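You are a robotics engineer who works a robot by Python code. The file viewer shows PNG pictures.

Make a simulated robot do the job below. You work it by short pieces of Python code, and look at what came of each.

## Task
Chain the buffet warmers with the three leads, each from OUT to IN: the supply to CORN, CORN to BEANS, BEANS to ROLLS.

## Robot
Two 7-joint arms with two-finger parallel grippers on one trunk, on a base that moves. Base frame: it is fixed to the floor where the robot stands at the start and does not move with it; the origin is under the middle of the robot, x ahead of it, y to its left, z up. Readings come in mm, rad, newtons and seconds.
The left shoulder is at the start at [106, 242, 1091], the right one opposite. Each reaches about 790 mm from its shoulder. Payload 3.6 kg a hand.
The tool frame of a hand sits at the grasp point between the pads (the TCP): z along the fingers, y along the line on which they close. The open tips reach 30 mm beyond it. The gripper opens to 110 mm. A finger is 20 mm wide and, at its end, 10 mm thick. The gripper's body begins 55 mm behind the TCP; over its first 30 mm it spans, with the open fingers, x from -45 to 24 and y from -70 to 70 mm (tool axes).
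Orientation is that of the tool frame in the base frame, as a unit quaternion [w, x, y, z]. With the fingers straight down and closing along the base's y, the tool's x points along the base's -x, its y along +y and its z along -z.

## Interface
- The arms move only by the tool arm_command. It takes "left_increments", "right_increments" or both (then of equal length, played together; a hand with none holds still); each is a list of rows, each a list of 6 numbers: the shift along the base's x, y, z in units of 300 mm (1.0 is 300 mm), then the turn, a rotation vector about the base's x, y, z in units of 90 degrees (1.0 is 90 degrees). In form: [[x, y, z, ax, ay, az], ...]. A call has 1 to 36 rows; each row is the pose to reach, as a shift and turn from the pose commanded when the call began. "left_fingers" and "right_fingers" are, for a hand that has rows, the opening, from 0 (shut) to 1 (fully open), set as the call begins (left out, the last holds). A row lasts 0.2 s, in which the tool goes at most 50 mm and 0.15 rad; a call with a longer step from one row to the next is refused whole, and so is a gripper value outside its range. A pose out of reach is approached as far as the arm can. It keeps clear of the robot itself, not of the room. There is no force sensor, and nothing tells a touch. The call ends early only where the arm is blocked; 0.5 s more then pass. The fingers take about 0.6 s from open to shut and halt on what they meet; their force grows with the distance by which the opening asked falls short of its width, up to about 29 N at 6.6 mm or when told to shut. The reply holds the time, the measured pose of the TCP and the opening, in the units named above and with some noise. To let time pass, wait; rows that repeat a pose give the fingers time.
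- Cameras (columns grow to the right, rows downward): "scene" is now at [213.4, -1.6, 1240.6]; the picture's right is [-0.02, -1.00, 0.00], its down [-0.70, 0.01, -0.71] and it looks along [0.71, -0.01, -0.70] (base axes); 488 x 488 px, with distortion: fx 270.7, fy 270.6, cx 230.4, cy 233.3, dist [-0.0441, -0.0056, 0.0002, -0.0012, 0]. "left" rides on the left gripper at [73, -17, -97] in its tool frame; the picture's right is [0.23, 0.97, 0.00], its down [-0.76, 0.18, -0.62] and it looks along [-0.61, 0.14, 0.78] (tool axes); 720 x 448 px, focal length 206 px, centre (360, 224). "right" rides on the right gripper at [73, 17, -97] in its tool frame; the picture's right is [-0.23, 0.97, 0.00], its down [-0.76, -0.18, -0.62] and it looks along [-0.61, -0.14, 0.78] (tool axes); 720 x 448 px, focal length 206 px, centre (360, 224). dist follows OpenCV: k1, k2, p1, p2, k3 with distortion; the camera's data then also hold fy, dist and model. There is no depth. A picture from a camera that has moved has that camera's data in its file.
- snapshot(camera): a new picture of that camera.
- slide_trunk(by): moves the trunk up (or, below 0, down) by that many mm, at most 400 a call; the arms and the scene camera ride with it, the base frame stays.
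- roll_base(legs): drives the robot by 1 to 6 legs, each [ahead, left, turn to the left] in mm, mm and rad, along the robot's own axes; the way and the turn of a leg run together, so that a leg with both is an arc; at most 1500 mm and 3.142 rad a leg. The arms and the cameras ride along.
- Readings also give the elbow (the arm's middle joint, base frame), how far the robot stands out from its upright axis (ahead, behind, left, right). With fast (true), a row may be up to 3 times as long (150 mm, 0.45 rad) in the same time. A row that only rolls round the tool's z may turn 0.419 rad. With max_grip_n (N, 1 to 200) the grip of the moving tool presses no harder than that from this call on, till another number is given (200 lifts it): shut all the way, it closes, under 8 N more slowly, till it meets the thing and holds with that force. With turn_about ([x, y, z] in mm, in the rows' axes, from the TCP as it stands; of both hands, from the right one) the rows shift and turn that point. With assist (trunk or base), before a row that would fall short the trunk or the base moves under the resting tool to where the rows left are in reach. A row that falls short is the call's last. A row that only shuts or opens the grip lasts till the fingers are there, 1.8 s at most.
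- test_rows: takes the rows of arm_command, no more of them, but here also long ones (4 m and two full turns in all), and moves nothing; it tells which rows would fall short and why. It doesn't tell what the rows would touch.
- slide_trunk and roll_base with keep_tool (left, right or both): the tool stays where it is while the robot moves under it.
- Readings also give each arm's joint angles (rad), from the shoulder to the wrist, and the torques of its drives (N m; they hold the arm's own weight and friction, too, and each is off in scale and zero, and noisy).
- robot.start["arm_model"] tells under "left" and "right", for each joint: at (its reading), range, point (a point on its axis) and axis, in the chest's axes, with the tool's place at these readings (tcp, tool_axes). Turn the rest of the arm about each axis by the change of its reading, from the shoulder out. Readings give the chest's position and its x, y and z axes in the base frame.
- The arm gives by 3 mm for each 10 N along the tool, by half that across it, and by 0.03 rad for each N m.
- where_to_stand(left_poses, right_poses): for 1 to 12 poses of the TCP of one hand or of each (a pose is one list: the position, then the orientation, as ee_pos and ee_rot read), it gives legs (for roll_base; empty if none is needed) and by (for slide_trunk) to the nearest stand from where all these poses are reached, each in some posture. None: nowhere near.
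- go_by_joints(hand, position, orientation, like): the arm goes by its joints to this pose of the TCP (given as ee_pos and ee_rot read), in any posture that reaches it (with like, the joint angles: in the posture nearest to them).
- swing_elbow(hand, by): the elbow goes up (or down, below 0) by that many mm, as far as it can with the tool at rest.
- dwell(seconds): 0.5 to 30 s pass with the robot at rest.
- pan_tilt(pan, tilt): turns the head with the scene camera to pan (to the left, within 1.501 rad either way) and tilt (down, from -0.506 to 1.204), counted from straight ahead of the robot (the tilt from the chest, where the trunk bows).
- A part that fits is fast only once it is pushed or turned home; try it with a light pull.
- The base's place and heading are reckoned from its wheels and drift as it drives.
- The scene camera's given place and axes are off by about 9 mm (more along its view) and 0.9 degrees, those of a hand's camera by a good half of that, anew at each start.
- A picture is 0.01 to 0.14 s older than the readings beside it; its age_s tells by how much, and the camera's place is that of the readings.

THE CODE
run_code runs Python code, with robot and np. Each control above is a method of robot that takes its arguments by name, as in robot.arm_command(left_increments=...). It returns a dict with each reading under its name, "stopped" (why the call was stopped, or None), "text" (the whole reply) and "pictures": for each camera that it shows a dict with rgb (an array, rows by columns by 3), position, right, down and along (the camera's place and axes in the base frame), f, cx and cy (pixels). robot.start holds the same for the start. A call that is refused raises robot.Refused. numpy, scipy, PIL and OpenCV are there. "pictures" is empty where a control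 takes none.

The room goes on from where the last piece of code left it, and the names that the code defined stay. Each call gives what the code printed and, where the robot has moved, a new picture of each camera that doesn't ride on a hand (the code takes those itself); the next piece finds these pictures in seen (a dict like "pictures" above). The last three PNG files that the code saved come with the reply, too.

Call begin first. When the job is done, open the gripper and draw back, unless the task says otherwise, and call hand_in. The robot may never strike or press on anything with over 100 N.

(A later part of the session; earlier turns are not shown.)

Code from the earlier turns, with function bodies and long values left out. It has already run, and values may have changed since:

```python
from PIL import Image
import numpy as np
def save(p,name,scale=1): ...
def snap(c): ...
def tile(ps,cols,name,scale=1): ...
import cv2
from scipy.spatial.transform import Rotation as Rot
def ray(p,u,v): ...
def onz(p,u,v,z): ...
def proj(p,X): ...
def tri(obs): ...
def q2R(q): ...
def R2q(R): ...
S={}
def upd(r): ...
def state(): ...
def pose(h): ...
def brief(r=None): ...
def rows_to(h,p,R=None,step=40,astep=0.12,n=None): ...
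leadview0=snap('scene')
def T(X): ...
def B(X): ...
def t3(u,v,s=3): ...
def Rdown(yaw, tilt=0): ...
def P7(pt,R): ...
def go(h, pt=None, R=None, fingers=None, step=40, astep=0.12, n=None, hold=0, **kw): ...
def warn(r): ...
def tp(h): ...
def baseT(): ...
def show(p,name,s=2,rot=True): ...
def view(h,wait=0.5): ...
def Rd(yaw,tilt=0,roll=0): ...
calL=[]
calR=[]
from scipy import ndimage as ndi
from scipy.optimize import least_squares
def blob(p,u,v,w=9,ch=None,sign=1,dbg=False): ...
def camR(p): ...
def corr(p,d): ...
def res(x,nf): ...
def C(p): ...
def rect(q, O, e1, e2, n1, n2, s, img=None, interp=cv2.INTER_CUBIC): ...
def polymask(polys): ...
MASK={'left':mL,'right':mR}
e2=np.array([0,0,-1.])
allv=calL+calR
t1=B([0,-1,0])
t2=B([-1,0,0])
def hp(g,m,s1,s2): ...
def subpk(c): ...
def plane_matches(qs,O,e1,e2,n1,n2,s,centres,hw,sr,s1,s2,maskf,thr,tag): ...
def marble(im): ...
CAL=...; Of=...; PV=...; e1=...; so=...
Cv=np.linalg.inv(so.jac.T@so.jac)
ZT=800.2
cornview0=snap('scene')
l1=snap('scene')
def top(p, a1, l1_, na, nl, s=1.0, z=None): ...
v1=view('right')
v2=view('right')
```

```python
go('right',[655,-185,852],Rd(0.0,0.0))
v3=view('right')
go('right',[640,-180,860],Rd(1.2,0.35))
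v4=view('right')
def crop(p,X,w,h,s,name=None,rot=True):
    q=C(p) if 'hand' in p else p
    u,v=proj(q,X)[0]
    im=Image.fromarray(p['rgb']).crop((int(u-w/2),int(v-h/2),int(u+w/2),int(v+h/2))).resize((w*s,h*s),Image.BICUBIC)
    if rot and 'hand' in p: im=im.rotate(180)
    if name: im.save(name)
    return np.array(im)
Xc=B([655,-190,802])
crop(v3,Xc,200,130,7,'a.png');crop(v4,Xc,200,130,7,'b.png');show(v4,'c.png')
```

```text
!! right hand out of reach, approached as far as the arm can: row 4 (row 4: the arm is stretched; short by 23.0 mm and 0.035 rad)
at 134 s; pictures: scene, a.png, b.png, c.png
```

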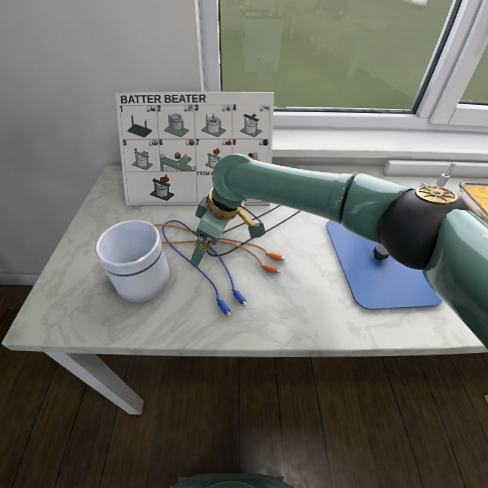

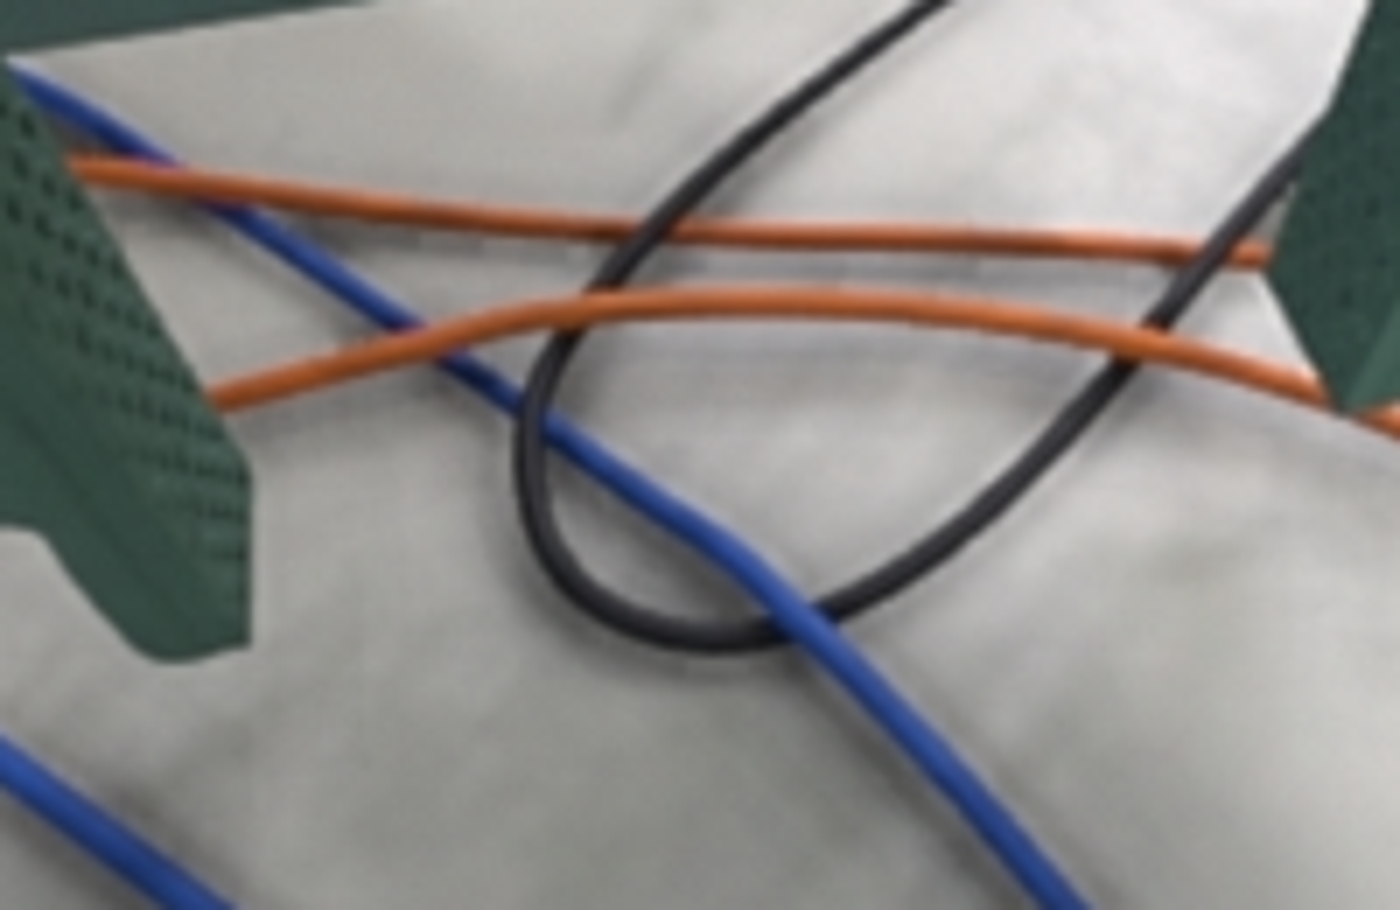

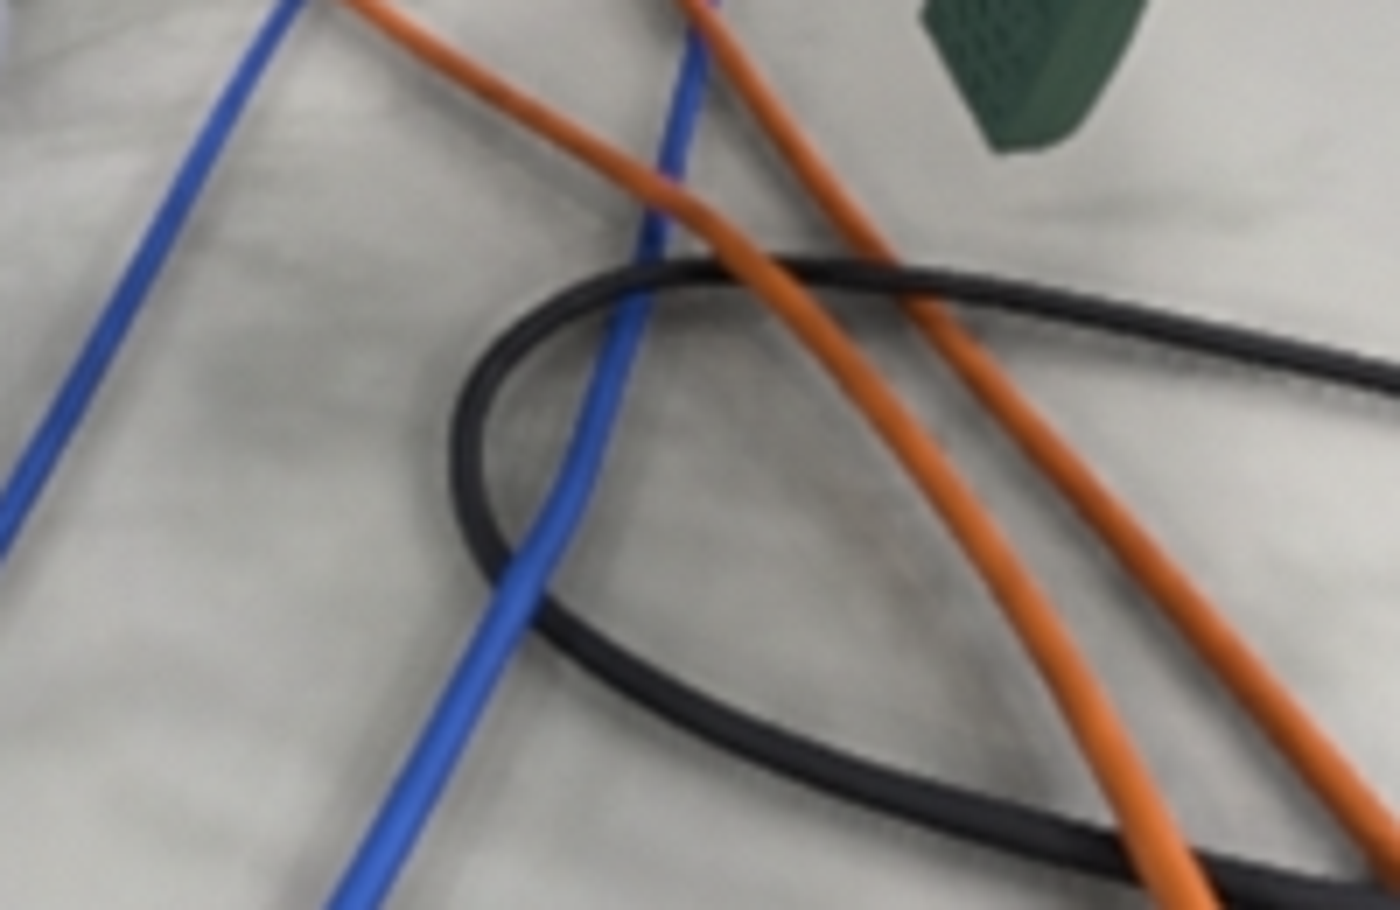

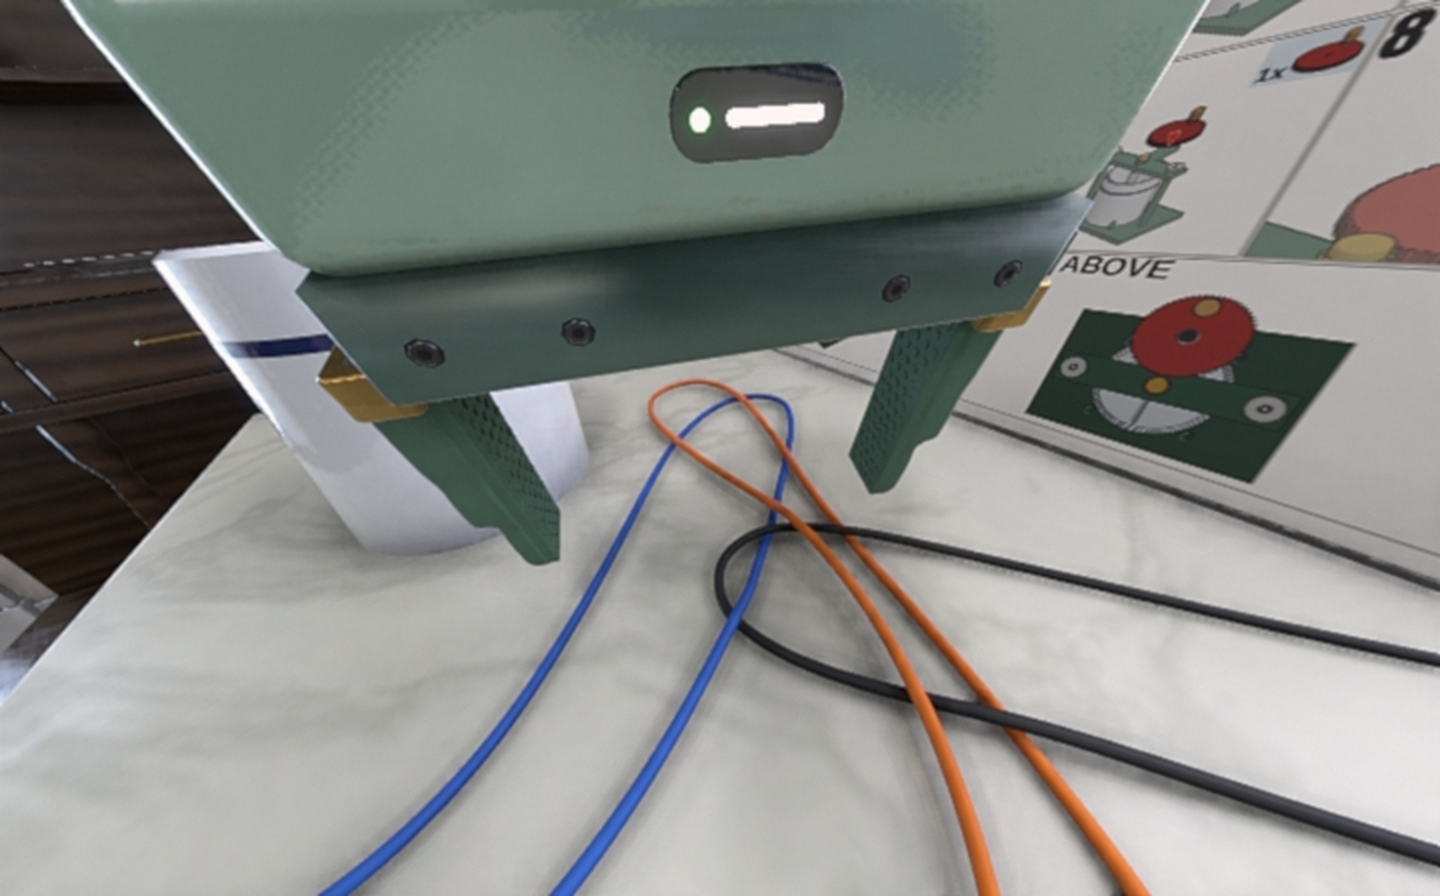

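```python
def plen(p,pts,s=3,z=802):
    X=np.array([onz(p,*t3(u,v,s),z) for u,v in pts]);return np.linalg.norm(np.diff(X,axis=0),axis=1).sum(),T(X)
blk=[(985,562),(945,562),(900,583),(840,615),(770,652),(700,680),(650,703),(622,730),(620,755),(645,768),(685,757),(740,724),(830,675),(900,632),(955,595),(990,583),(1013,583)]
blu=[(655,897),(645,860),(615,825),(560,780),(510,735),(488,695),(498,668),(522,661),(555,677),(600,715),(645,755),(678,800),(697,845),(701,872)]
org=[(785,797),(770,770),(730,742),(680,726),(630,719),(560,725),(490,728),(445,722),(420,703),(432,682),(475,675),(530,681),(600,700),(680,718),(760,735),(790,748),(802,762)]
for n,c in(('blk',blk),('blu',blu),('org',org)): print(n,plen(l1,c)[0])
go('right',[560,-290,880],Rd(0,0))
v5=view('right')
im=top(v5,640,-170,210,190,0.15,z=807);Image.fromarray(im).save('a.png')
im=top(v2,640,-170,210,190,0.15,z=807);Image.fromarray(im).save('b.png')
Image.fromarray(top(cornview0,1000,-850,650,1300,0.8,z=ZT)).save('c.png')
```

```text
blk 946.660768313146
blu 597.6220569157024
org 726.7922997786405
at 137 s; pictures: scene, a.png, b.png, c.png
```

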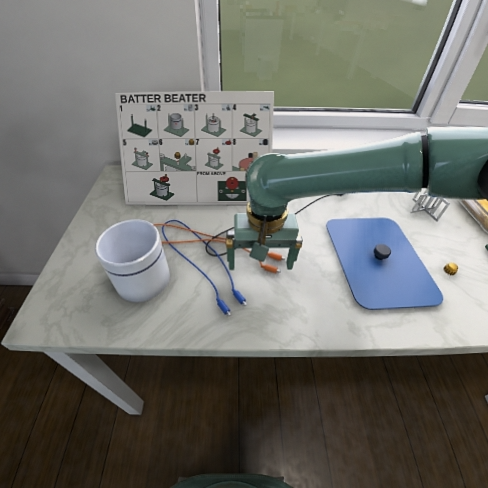

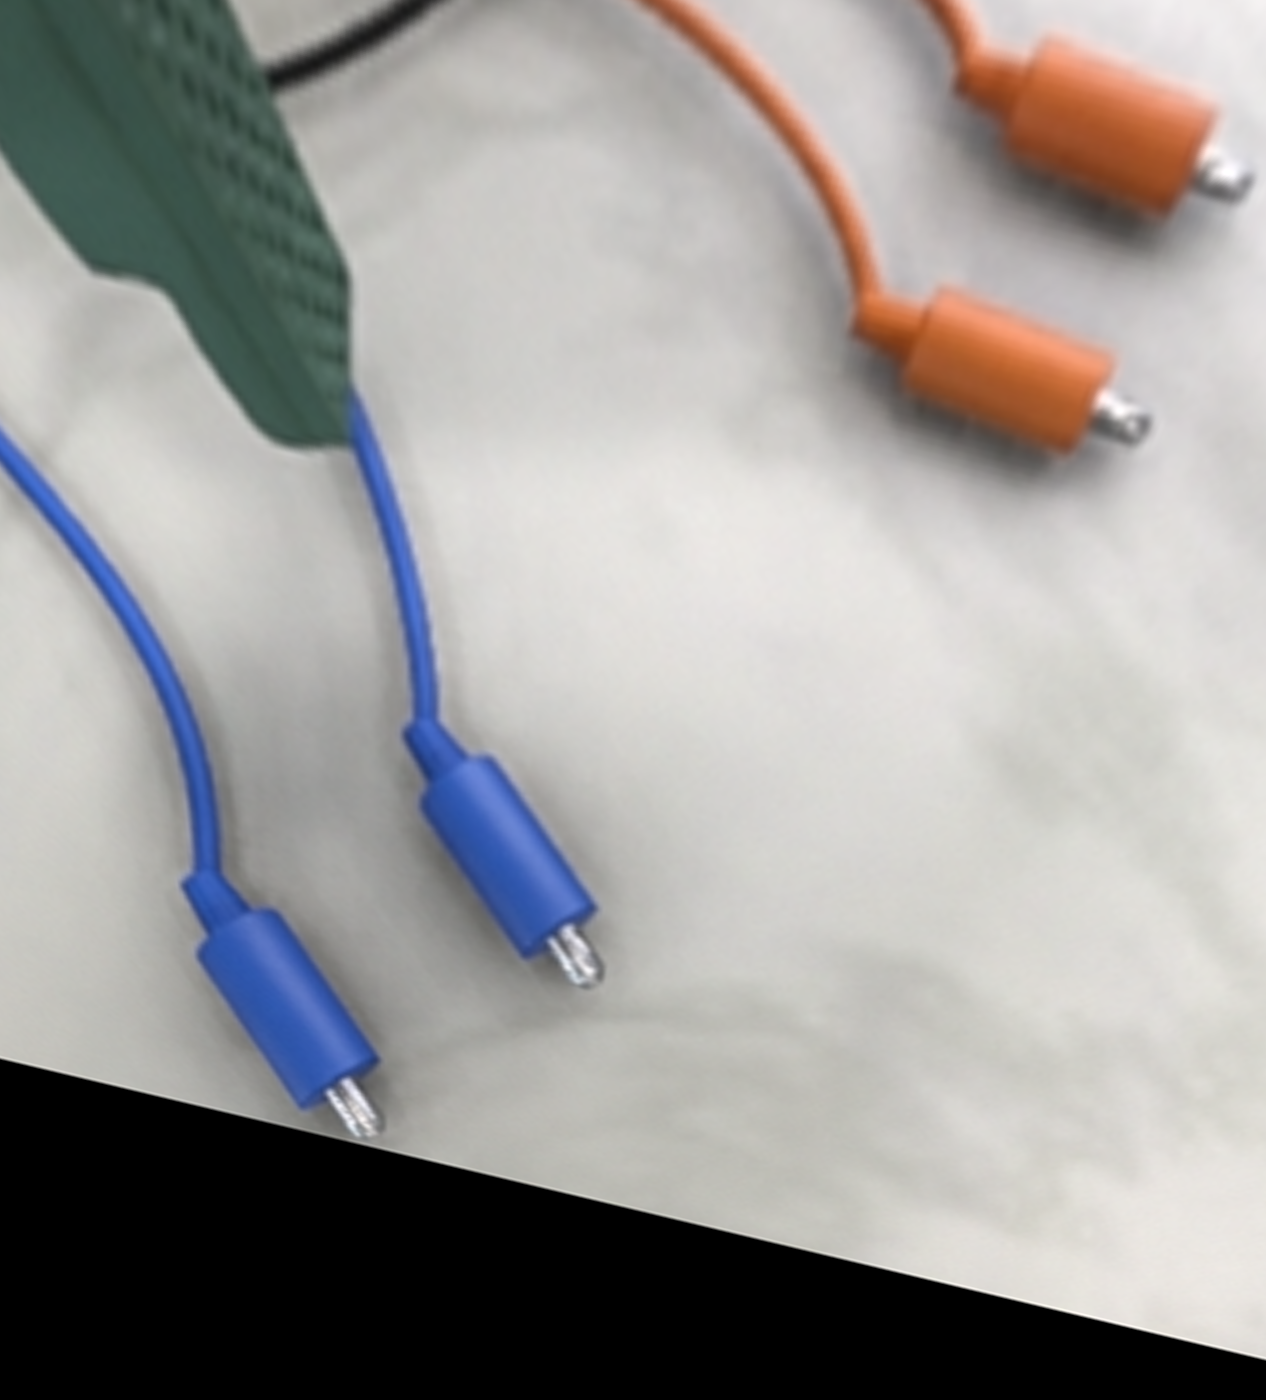

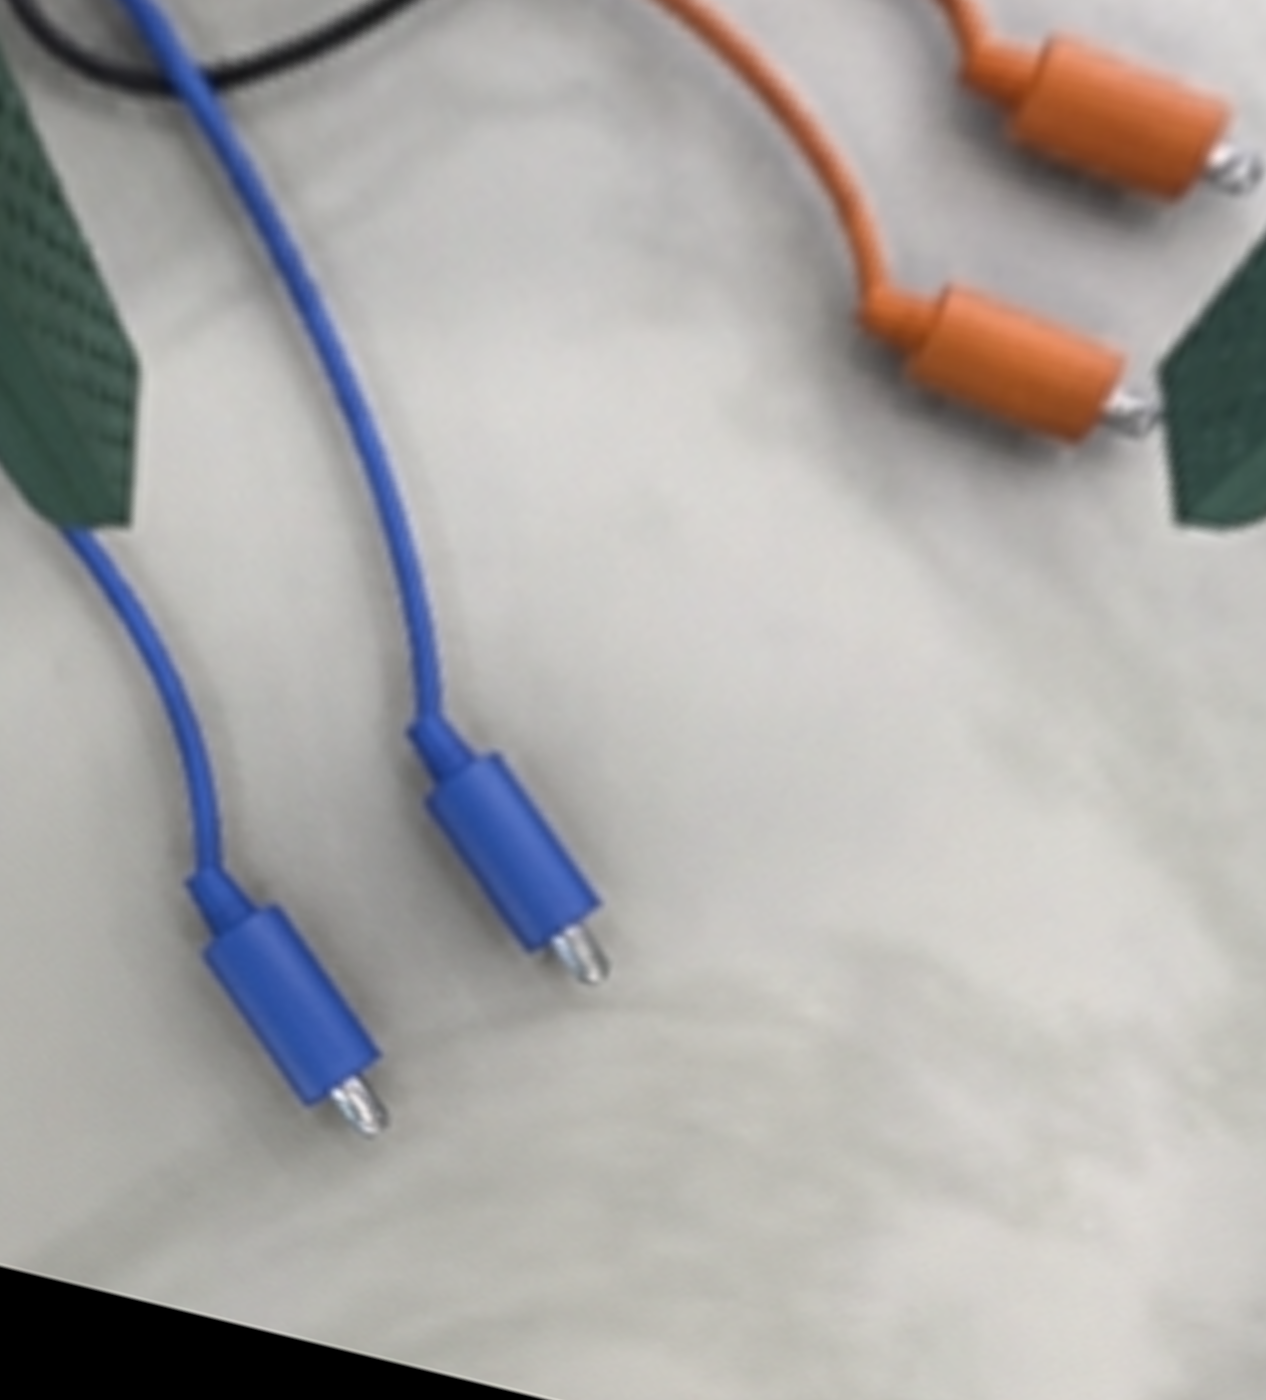

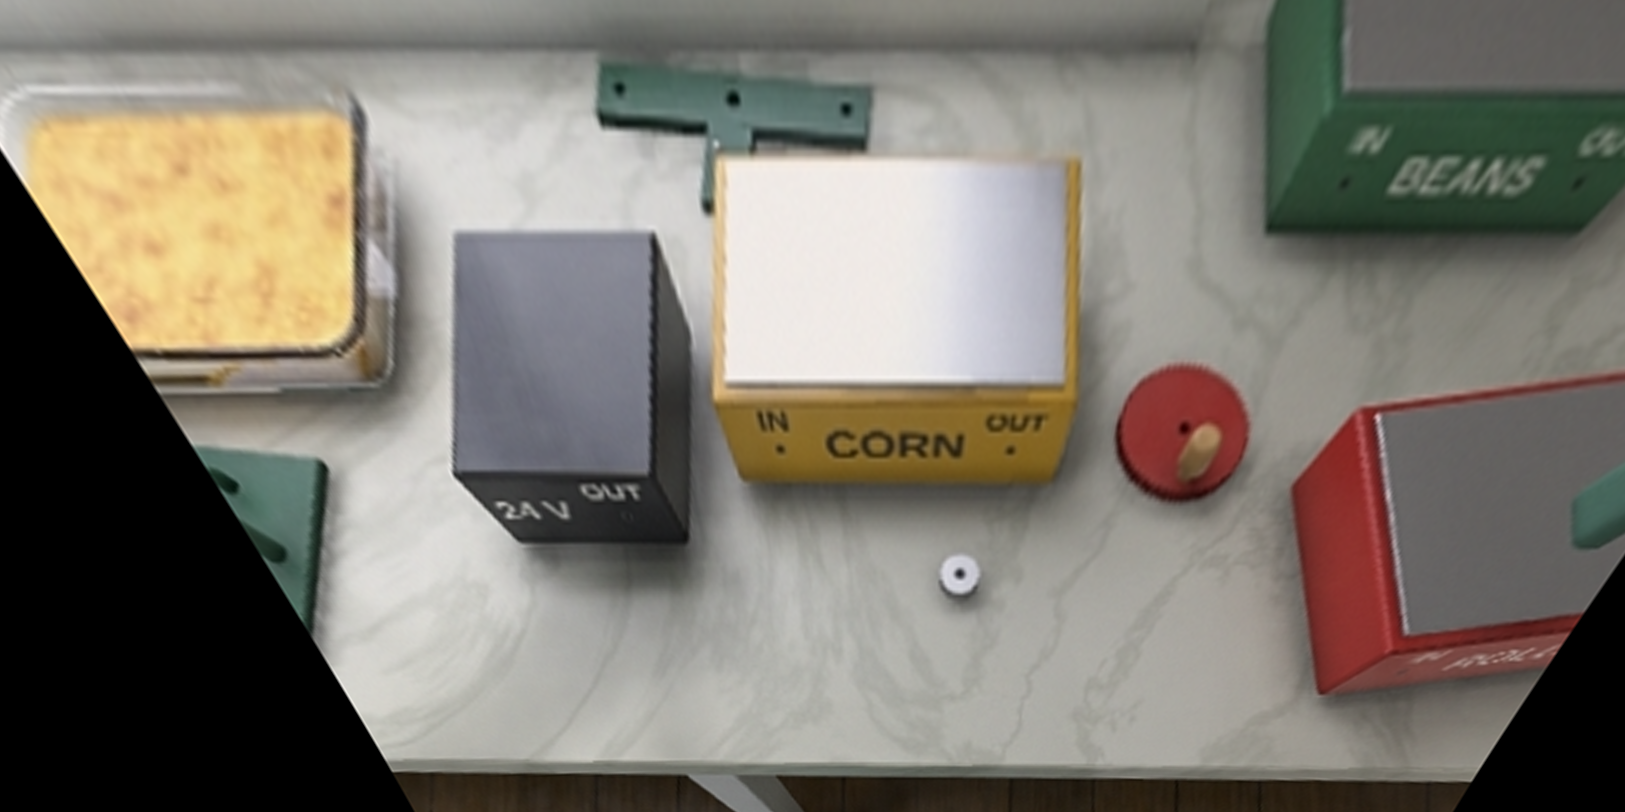

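```python
EXT={}
for h,cal in(('left',calL),('right',calR)):
    Rs=Rot.concatenate([p['tR'].inv()*camR(p) for p in cal]);Rm=Rs.mean()
    ts=np.array([(camR(p)*Rm.inv()).inv().apply(p['position']-p['tp']) for p in cal])
    print(h,ts.mean(0),ts.std(0),np.std((Rs*Rm.inv()).as_rotvec(),0)*1000)
    EXT[h]=(ts.mean(0),Rm)
def toolcam(h,rgb=None):
    t,R=EXT[h];M=R.as_matrix()
    p=dict(position=t,right=M[:,0],down=M[:,1],along=M[:,2],f=206.2,cx=360.,cy=224.,hand=h,rgb=rgb)
    return corr(p,CAL[h])
def unrot2(U,V): return 719-((U+.5)/2-.5),447-((V+.5)/2-.5)
def onplane(q,u,v,ax,val):
    o,d=ray(q,u,v);return o+d*(val-o[ax])/d[ax]
for h,pts in(('right',[((560,512),55),((558,561),55),((850,455),-55),((870,493),-55)]),('left',[((571,459),55),((546,497),55),((877,515),-55),((877,565),-55)])):
    q=toolcam(h);print(h,q['position'])
    for (U,V),y in pts: print(onplane(q,*unrot2(U,V),1,y))
go('right',[480,-480,1050],Rd(0))
go('right',[400,-560,1100],Rd(0))
upd(robot.roll_base(legs=[[50,-170,0]]));print(baseT())
upd(robot.slide_trunk(by=-60));brief()
print(tp('left'),tp('right'))
```

```text
left [ 73.2  -17.68 -96.93] [0.68 0.93 0.61] [1.37 1.84 1.35]
right [ 73.77  16.85 -97.4 ] [0.79 0.78 1.03] [1.68 1.04 0.81]
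right [  77.04   16.11 -101.15]
[-8.48 55.   27.89]
[11.14 55.   26.28]
[ -6.75 -55.    25.18]
[ 10.74 -55.    25.69]
left [ 70.94 -19.9  -94.34]
[-8.16 55.   29.04]
[10.17 55.   27.15]
[ -5.28 -55.    23.12]
[ 11.72 -55.    23.84]
(array([  85.86, -394.44]), -0.007999999999999952)
t 143.4 stopped None base [193.6, -353.6, 0.279]
  left [420.1, 58.3, 1037.5] [0.003, -0.138, 0.99, 0.004] open 110.1 q [2.309, 1.429, -1.576, 2.382, 2.866, -2.36, 1.888]
  right [634.0, -574.4, 1042.0] [0.002, -0.141, 0.99, -0.003] open 110.2 q [2.34, 1.374, -1.66, 2.269, 2.798, -2.328, 1.798]
[ 419.42  -63.   1037.5 ] [ 445.47 -730.38 1042.  ]
at 143 s; pictures: scene
```

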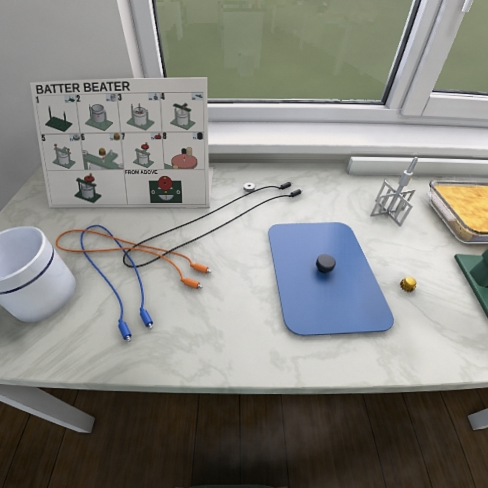

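```python
go('left',[470,-310,1010],Rd(0),fingers=0.12)
go('right',[470,-470,1010],Rd(1.57,0.6))
go('right',[470,-425,1010],Rd(1.57,0.6))
s1=view('right');Lp,LR=pose('left');print(S['left_opening'])
def toolrect(p,hp,hR,y=0,xr=(-45,35),zr=(-20,45),s=0.08,grid=True):
    # view of the holder's tool x-z plane at the given y: picture right = -x, down = +z
    O=hp+hR.apply([xr[1],y,zr[0]])
    im=rect(C(p) if 'hand' in p else p,O,hR.apply([-1,0,0]),hR.apply([0,0,1]),int((xr[1]-xr[0])/s),int((zr[1]-zr[0])/s),s).copy()
    if grid:
        for x in range(-60,61,5):
            for z in range(-40,61,5):
                c=(int(round((xr[1]-x)/s)),int(round((z-zr[0])/s)))
                cv2.circle(im,c,4 if(x%10==0 and z%10==0) else 2,(255,0,0) if(x==0 or z==0) else (255,255,0),-1)
    return im
show(s1,'a.png');Image.fromarray(toolrect(s1,Lp,LR,y=-12)).save('b.png')
```

```text
13.1
at 151 s; pictures: scene, a.png, b.png
```

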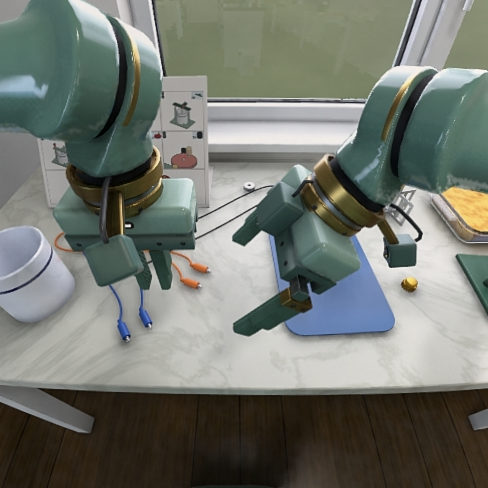

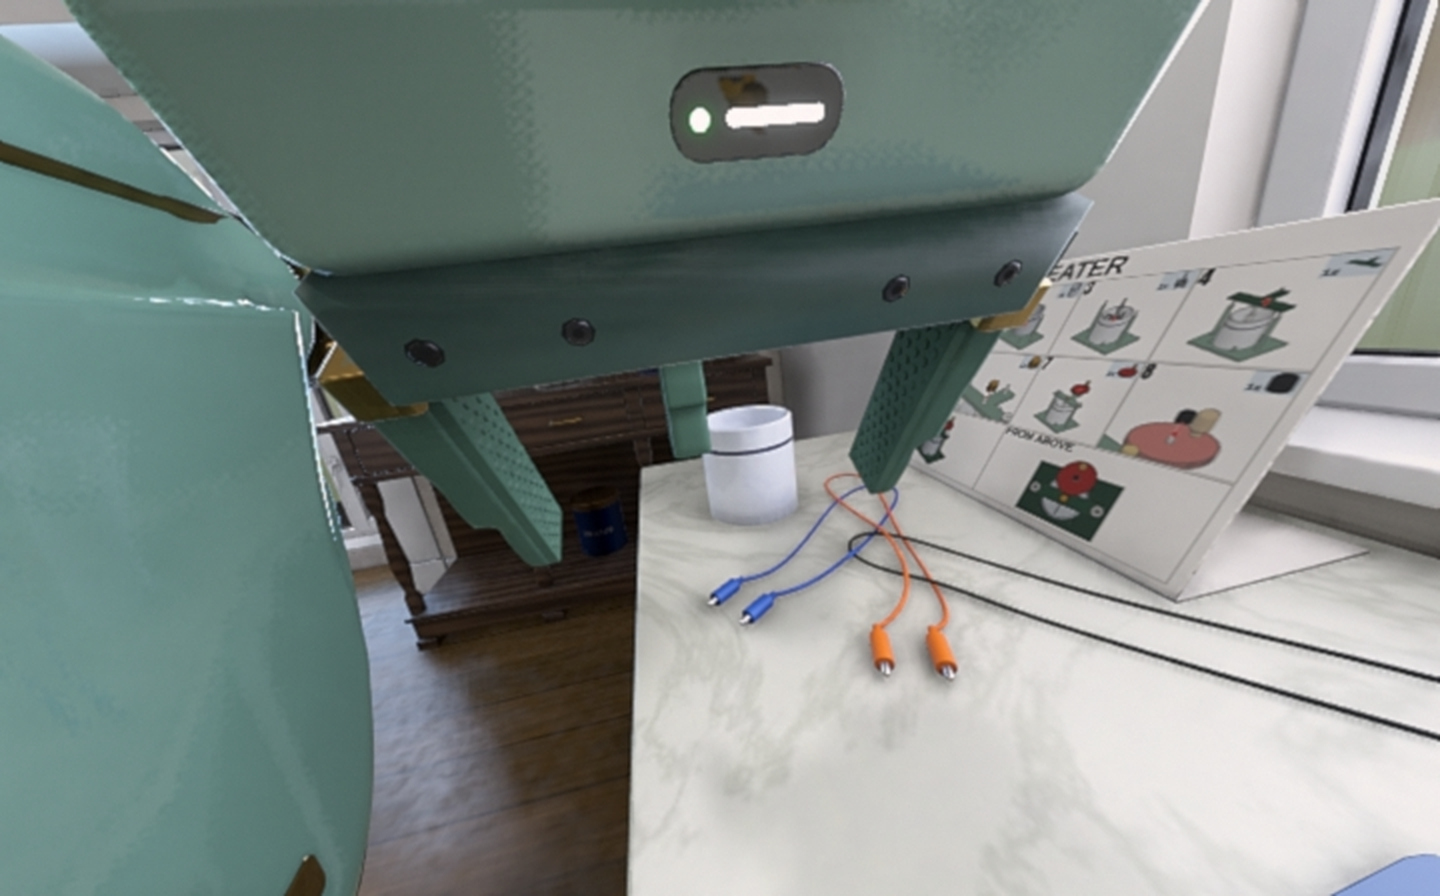

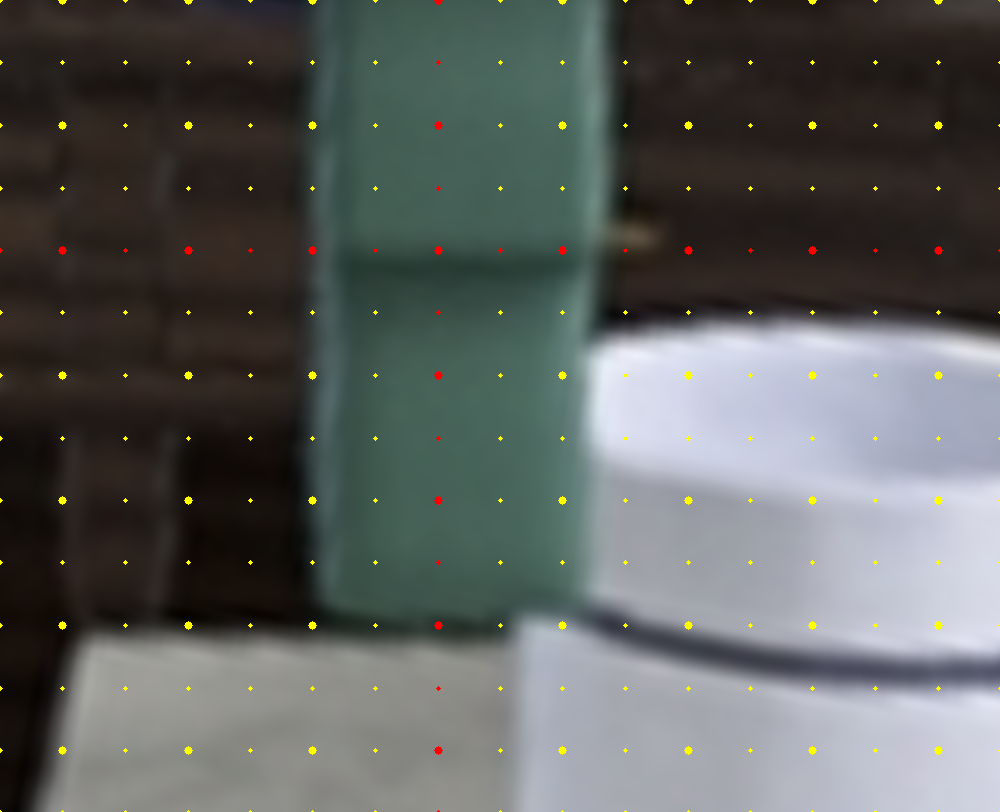

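```python
go('right',[450,-600,1050],Rd(0.5,0.2))
go('right',[420,-720,1060],Rd(0))
go('left',[560,-300,960],Rd(-1.99),fingers=0.6)
go('left',[556,-335,885],Rd(-1.99))
h1=view('left');brief();show(h1,'a.png')
def colmask(rgb,col):
    I=rgb.astype(np.float32);r,g,b=I[...,0],I[...,1],I[...,2];s=I.sum(2)/3+10
    if col=='orange': return np.clip(((r-b)/s-0.08)/0.7,0,1)
    if col=='blue': return np.clip(((b-r)/s-0.12)/0.7,0,1)
    if col=='black': return np.clip((165-I.mean(2))/90,0,1)
RP=6.4;LB=28.;LT=9.5
def basis(d):
    a=np.cross(d,[0,0,1.]) if abs(d[2])<0.9 else np.cross(d,[1.,0,0]);a/=np.linalg.norm(a);return a,np.cross(d,a)
def circ(c,d,r,n=24):
    a,b=basis(d);t=np.linspace(0,2*np.pi,n,endpoint=False);return c+r*(np.outer(np.cos(t),a)+np.outer(np.sin(t),b))
def plugpolys(F,d):
    body=np.r_[circ(F,d,RP),circ(F-LB*d,d,RP)]
    rel=np.r_[circ(F-LB*d,d,3.7),circ(F-(LB+9.5)*d,d,2.8)]
    bar=np.r_[circ(F,d,2.75),circ(F+(LT-2)*d,d,2.75),circ(F+(LT-0.7)*d,d,2.0),circ(F+LT*d,d,1.0)]
    return body,rel,bar
def hull(q,X):
    return cv2.convexHull(proj(q,X).astype(np.float32))[:,0]
def overlay(q,F,d,name=None,w=110,h=90,s=10,extra=[],rot=True,draw=True):
    u,v=proj(q,F-8*d)[0];x0,y0=int(u-w/2),int(v-h/2)
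    im=np.array(Image.fromarray(q['rgb']).crop((x0,y0,x0+w,y0+h)).resize((w*s,h*s),Image.BICUBIC))
    f=lambda P:((P-[x0,y0]+0.5)*s-0.5)
    if draw:
        for X in plugpolys(F,d): cv2.polylines(im,[np.round(f(hull(q,X))*8).astype(np.int32)],True,(0,255,0),1,cv2.LINE_AA,3)
    for X in extra: cv2.polylines(im,[np.round(f(proj(q,X))*8).astype(np.int32)],True,(255,0,255),1,cv2.LINE_AA,3)
    if rot: im=np.ascontiguousarray(np.rot90(im,2))
    if name: Image.fromarray(im).save(name)
    return im
def sdist(poly,U,V):
    # signed distance (positive inside) to a convex polygon
    a=poly;b=np.roll(poly,-1,0);e=b-a;L=np.linalg.norm(e,axis=1);k=L>1e-4;a=a[k];n=np.c_[-e[k,1],e[k,0]]/L[k,None]
    c=poly.mean(0)
    if (c-a[0])@n[0]<0: n=-n
    return (U[...,None]*n[:,0]+V[...,None]*n[:,1]-(a*n).sum(1)).min(-1)
def fit_table(q,col,pt,yaw):
    m=colmask(q['rgb'],col)
    def Fd(x): return B([x[0],x[1],ZT+RP]),B([np.cos(x[2]),np.sin(x[2]),0])
    x=np.array([pt[0],pt[1],yaw],float)
    for sg,mar in((5,16),(2,8),(0.7,4)):
        F,d=Fd(x);P=hull(q,plugpolys(F,d)[0])
        V,U=np.mgrid[0:m.shape[0],0:m.shape[1]]
        sel=(U>P[:,0].min()-mar)&(U<P[:,0].max()+mar)&(V>P[:,1].min()-mar)&(V<P[:,1].max()+mar)
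        U,V=U[sel],V[sel];k=sdist(P,U,V)>-mar;U,V=U[k],V[k]
        mm=(ndi.gaussian_filter(m,sg) if sg>1 else m)[V,U]
        def rs(x):
            b,r,_=plugpolys(*Fd(x))
            sd=np.maximum(sdist(hull(q,b),U,V),sdist(hull(q,r),U,V))
            return 1/(1+np.exp(-np.clip(1.7*sd/sg,-30,30)))-mm
        so=least_squares(rs,x,x_scale=[1,1,0.05],diff_step=None,jac='3-point',loss='soft_l1',f_scale=0.3) if False else least_squares(lambda y:rs(x+(y-1)*[100,100,5]),np.ones(3),diff_step=1e-3,loss='soft_l1',f_scale=0.3)
        x=x+(so.x-1)*[100,100,5]
    return x,Fd(x),np.sqrt((so.fun**2).mean())
x,(F,d),e=fit_table(C(v5),'orange',[579,-333],-2.0);print('old view',x,e)
Image.fromarray(top(h1,660,-230,160,180,0.2,z=ZT+RP)).save('b.png')
```

```text
t 160.0 stopped None base [193.7, -353.6, 0.279]
  left [627.7, -163.2, 886.6] [-0.002, 0.751, 0.66, 0.0] open 66.3 q [1.435, 0.36, -1.229, 1.829, 2.159, -2.351, 0.264]
  right [607.4, -569.0, 1060.4] [0.0, -0.147, 0.989, -0.001] open 110.2 q [2.861, 1.353, -2.119, 2.33, 2.862, -2.239, 1.756]
old view [ 578.75 -333.38   -1.95] 0.10736297473204923
at 160 s; pictures: scene, a.png, b.png
```

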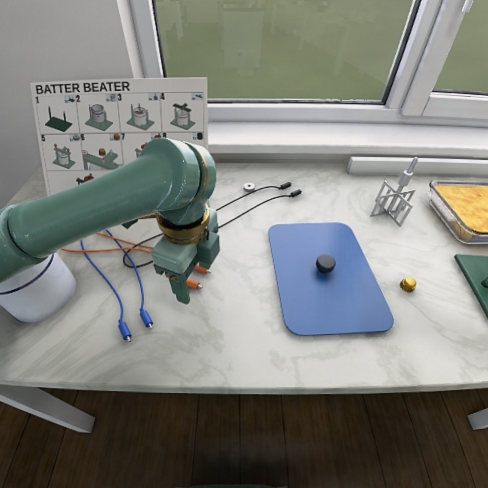

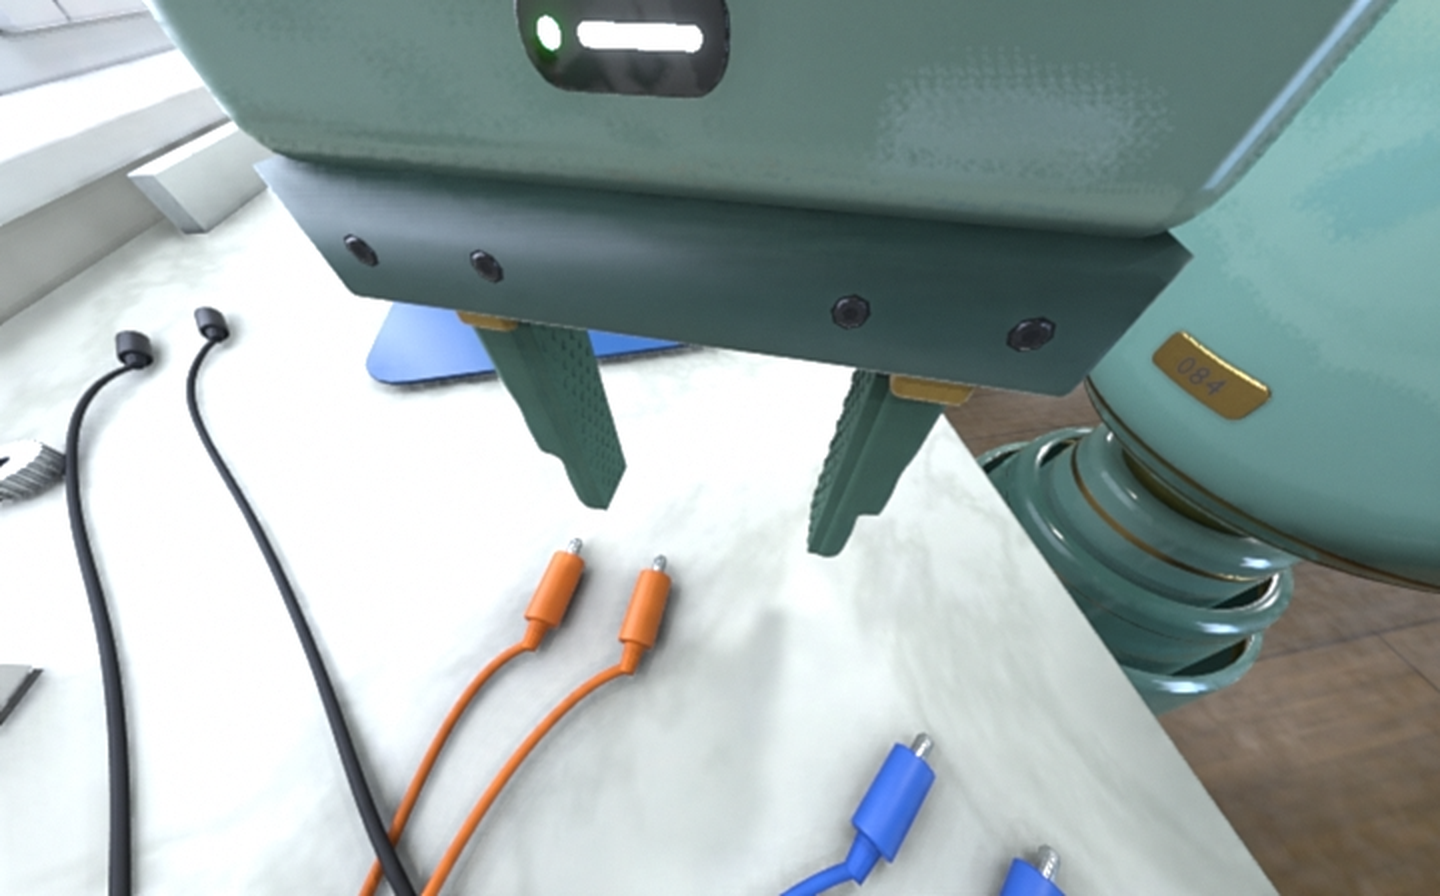

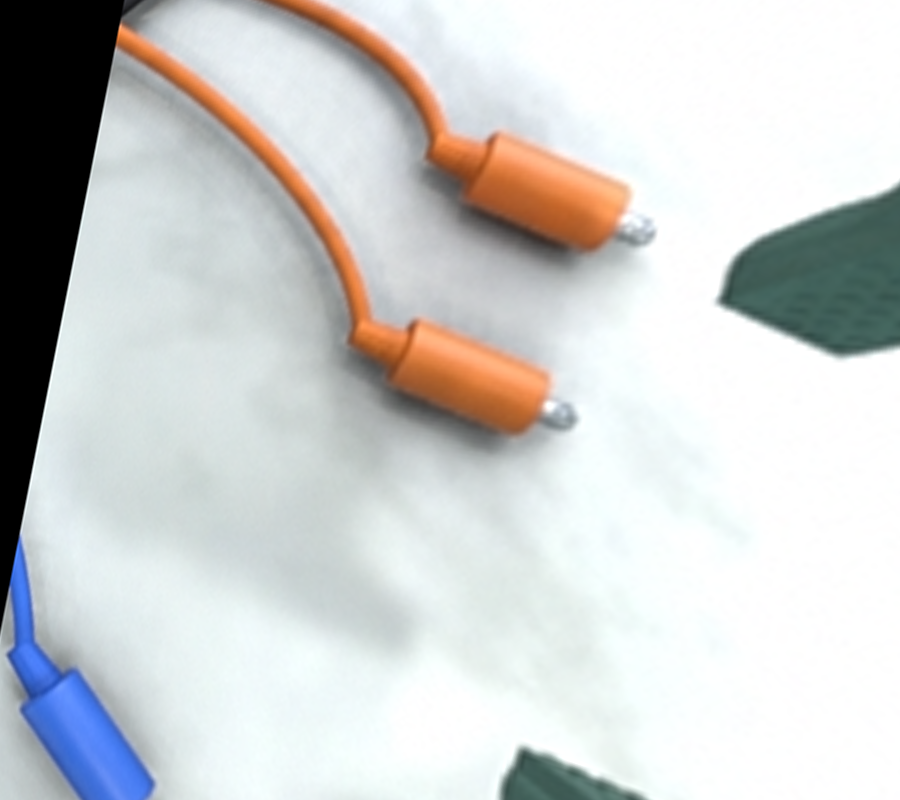

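```python
x,(F,d),e=fit_table(C(h1),'orange',[579,-337],-1.97);print(x,e)
GB=16.5
def grasp_pt(x,z): return [x[0]-GB*np.cos(x[2]),x[1]-GB*np.sin(x[2]),z]
go('left',grasp_pt(x,850),Rd(x[2]),fingers=0.3,step=20)
h2=view('left')
x,(F,d),e=fit_table(C(h2),'orange',x[:2],x[2]);print(x,e)
def intool(h,X,p=None):
    hp_,hR=(p['tp'],p['tR']) if p else pose(h);return hR.inv().apply(X-hp_)
print(intool('left',F),pose('left')[1].inv().apply(d),tp('left'))
overlay(C(h2),F,d,'a.png')
```

```text
[ 579.13 -335.91   -1.96] 0.13842520360072408
[ 578.88 -336.19   -1.97] 0.12524745656285582
[-17.39   0.56  41.4 ] [-1.   -0.01 -0.  ] [ 584.79 -319.82  848.  ]
at 162 s; pictures: scene, a.png
```

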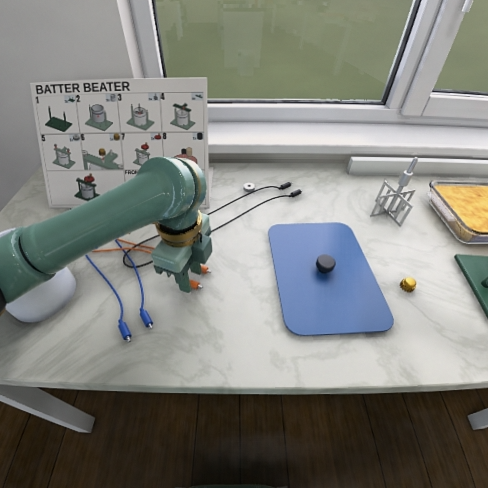

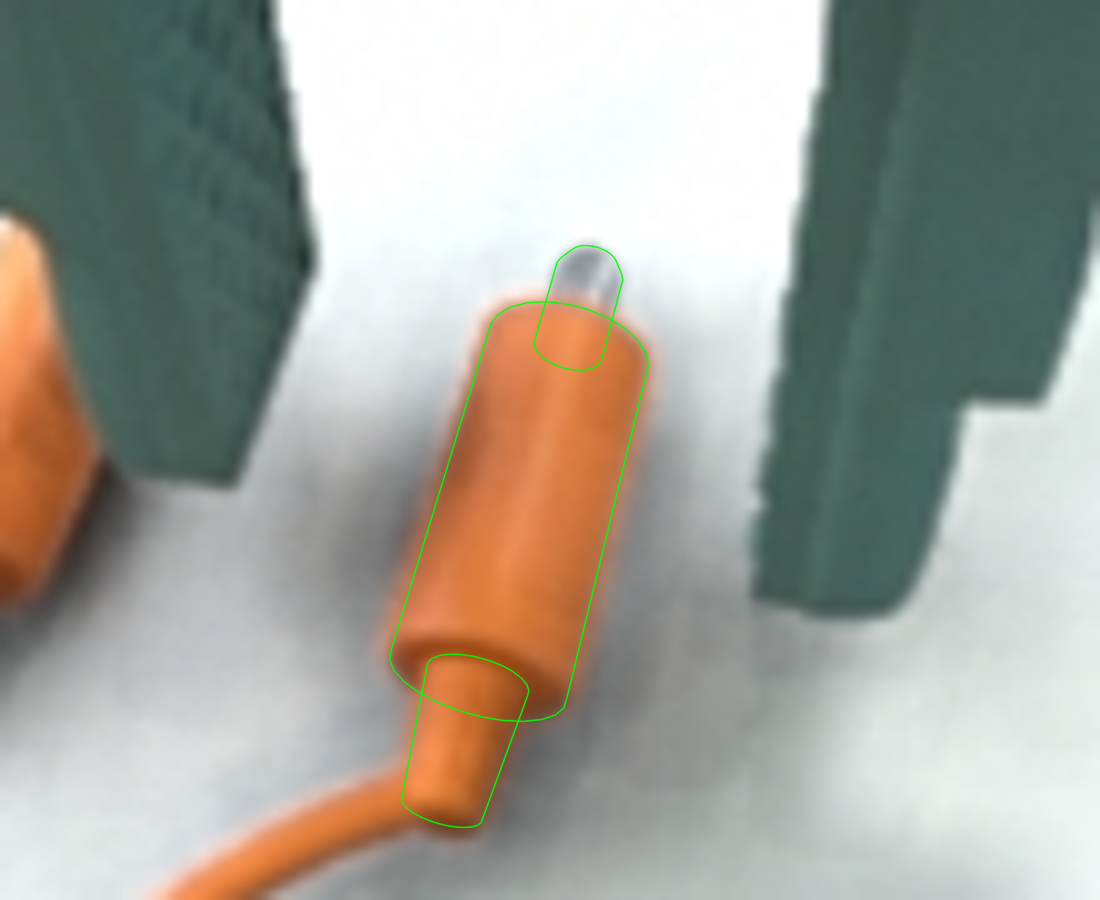

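```python
CMD={h:pose(h) for h in('left','right')}
CMD['left']=(pose('left')[0]+[0,0,0.2],pose('left')[1])
def resync(*hs):
    for h in (hs or('left','right')): CMD[h]=pose(h)
def mkrows(h,path,step=40,astep=0.12):
    # path: list of (pt in table axes or None, R or None)
    p0,R0=CMD[h];p,R=p0,R0;out=[]
    for pt,Rn in path:
        pn=B(pt) if pt is not None else p;Rn=Rn if Rn is not None else R
        rv=(Rn*R.inv()).as_rotvec()
        n=max(1,int(np.ceil(max(np.linalg.norm(pn-p)/step,np.linalg.norm(rv)/astep))))
        for i in range(1,n+1): out.append((p+(pn-p)*i/n,Rot.from_rotvec(rv*i/n)*R))
        p,R=pn,Rn
    return out
def inc(h,poses):
    p0,R0=CMD[h];return [[float(v) for v in np.r_[(p-p0)/300,(R*R0.inv()).as_rotvec()/(np.pi/2)]] for p,R in poses]
def play(seq,fingers={},alpha=0.35,**kw):
    n=max(len(v) for v in seq.values());ok=True
    for h in seq: seq[h]=seq[h]+[seq[h][-1]]*(n-len(seq[h]))
    i=0
    while i<n and ok:
        j=i+1
        while j<n and j-i<36 and all(np.linalg.norm((seq[h][j][1]*CMD[h][1].inv()).as_rotvec())<2.9 for h in seq): j+=1
        a={h+'_increments':inc(h,seq[h][i:j]) for h in seq}
        if i==0:
            for h,f in fingers.items(): a[h+'_fingers']=f
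        r=upd(robot.arm_command(**a,**kw));warn(r)
        bad=bool(r.get('stopped')) or 'out of reach' in r['text']
        for h in seq:
            p,R=seq[h][j-1];pm,Rm=pose(h)
            if bad: CMD[h]=(pm,Rm)
            elif j<n or alpha==0: CMD[h]=(p,R)
            elif np.linalg.norm(pm-p)>4: print('off',h,T(pm-p));CMD[h]=(p,R)
            else: CMD[h]=(p+alpha*(pm-p),Rot.from_rotvec(alpha*(Rm*R.inv()).as_rotvec())*R)
        ok=not bad;i=j
    return ok
def go(h,pt=None,R=None,fingers=None,step=40,astep=0.12,hold=0,alpha=0.35,**kw):
    s=mkrows(h,[(pt,R)],step,astep);s+=[s[-1]]*hold
    return play({h:s},{h:fingers} if fingers is not None else {},alpha,**kw)
def path(h,pl,step=40,astep=0.12,alpha=0.35,**kw):
    return play({h:mkrows(h,pl,step,astep)},{},alpha,**kw)
def go2(pl,Rl,pr,Rr,step=40,astep=0.12,alpha=0.35):
    tg={'left':(pl,Rl),'right':(pr,Rr)}
    n=max(len(mkrows(h,[tg[h]],step,astep)) for h in tg);seq={}
    for h,(pt,R) in tg.items():
        p0,R0=CMD[h];pn=B(pt) if pt is not None else p0;R=R if R is not None else R0;rv=(R*R0.inv()).as_rotvec()
        seq[h]=[(p0+(pn-p0)*i/n,Rot.from_rotvec(rv*i/n)*R0) for i in range(1,n+1)]
    return play(seq,{},alpha)
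def cp(h): return T(CMD[h][0])
def rel(h,dv,**kw): return go(h,cp(h)+np.array(dv,float),**kw)
def base(legs,**kw):
    r=upd(robot.roll_base(legs=legs,**kw));warn(r);upd(robot.dwell(seconds=0.5));resync();print('base',baseT())
def trunk(by,**kw):
    r=upd(robot.slide_trunk(by=by,**kw));warn(r);upd(robot.dwell(seconds=0.5));resync();print('chest',T(np.array(S['chest position'])))
go('left',grasp_pt(x,837),Rd(x[2]),step=8);print(tp('left'),cp('left'))
go('left',grasp_pt(x,831.5),Rd(x[2]),step=4);print(tp('left'),cp('left'))
h3=view('left')
x,(F,d),e=fit_table(C(h3),'orange',x[:2],x[2]);print(x,e,intool('left',F))
go('left',fingers=0,hold=4)
h4=view('left');print(S['left_opening'],tp('left'))
tile([overlay(C(h3),F,d,s=8),overlay(C(h4),F,d,s=8)],2,'a.png')
```

```text
[ 585.42 -322.61  836.3 ] [ 585.33 -321.55  836.75]
[ 586.37 -323.63  832.8 ] [ 585.66 -321.9   831.95]
[ 577.98 -335.58   -1.97] 0.181718470962624 [-15.4   -0.92  26.29]
12.6 [ 584.9  -320.48  833.4 ]
at 166 s; pictures: scene, a.png
```

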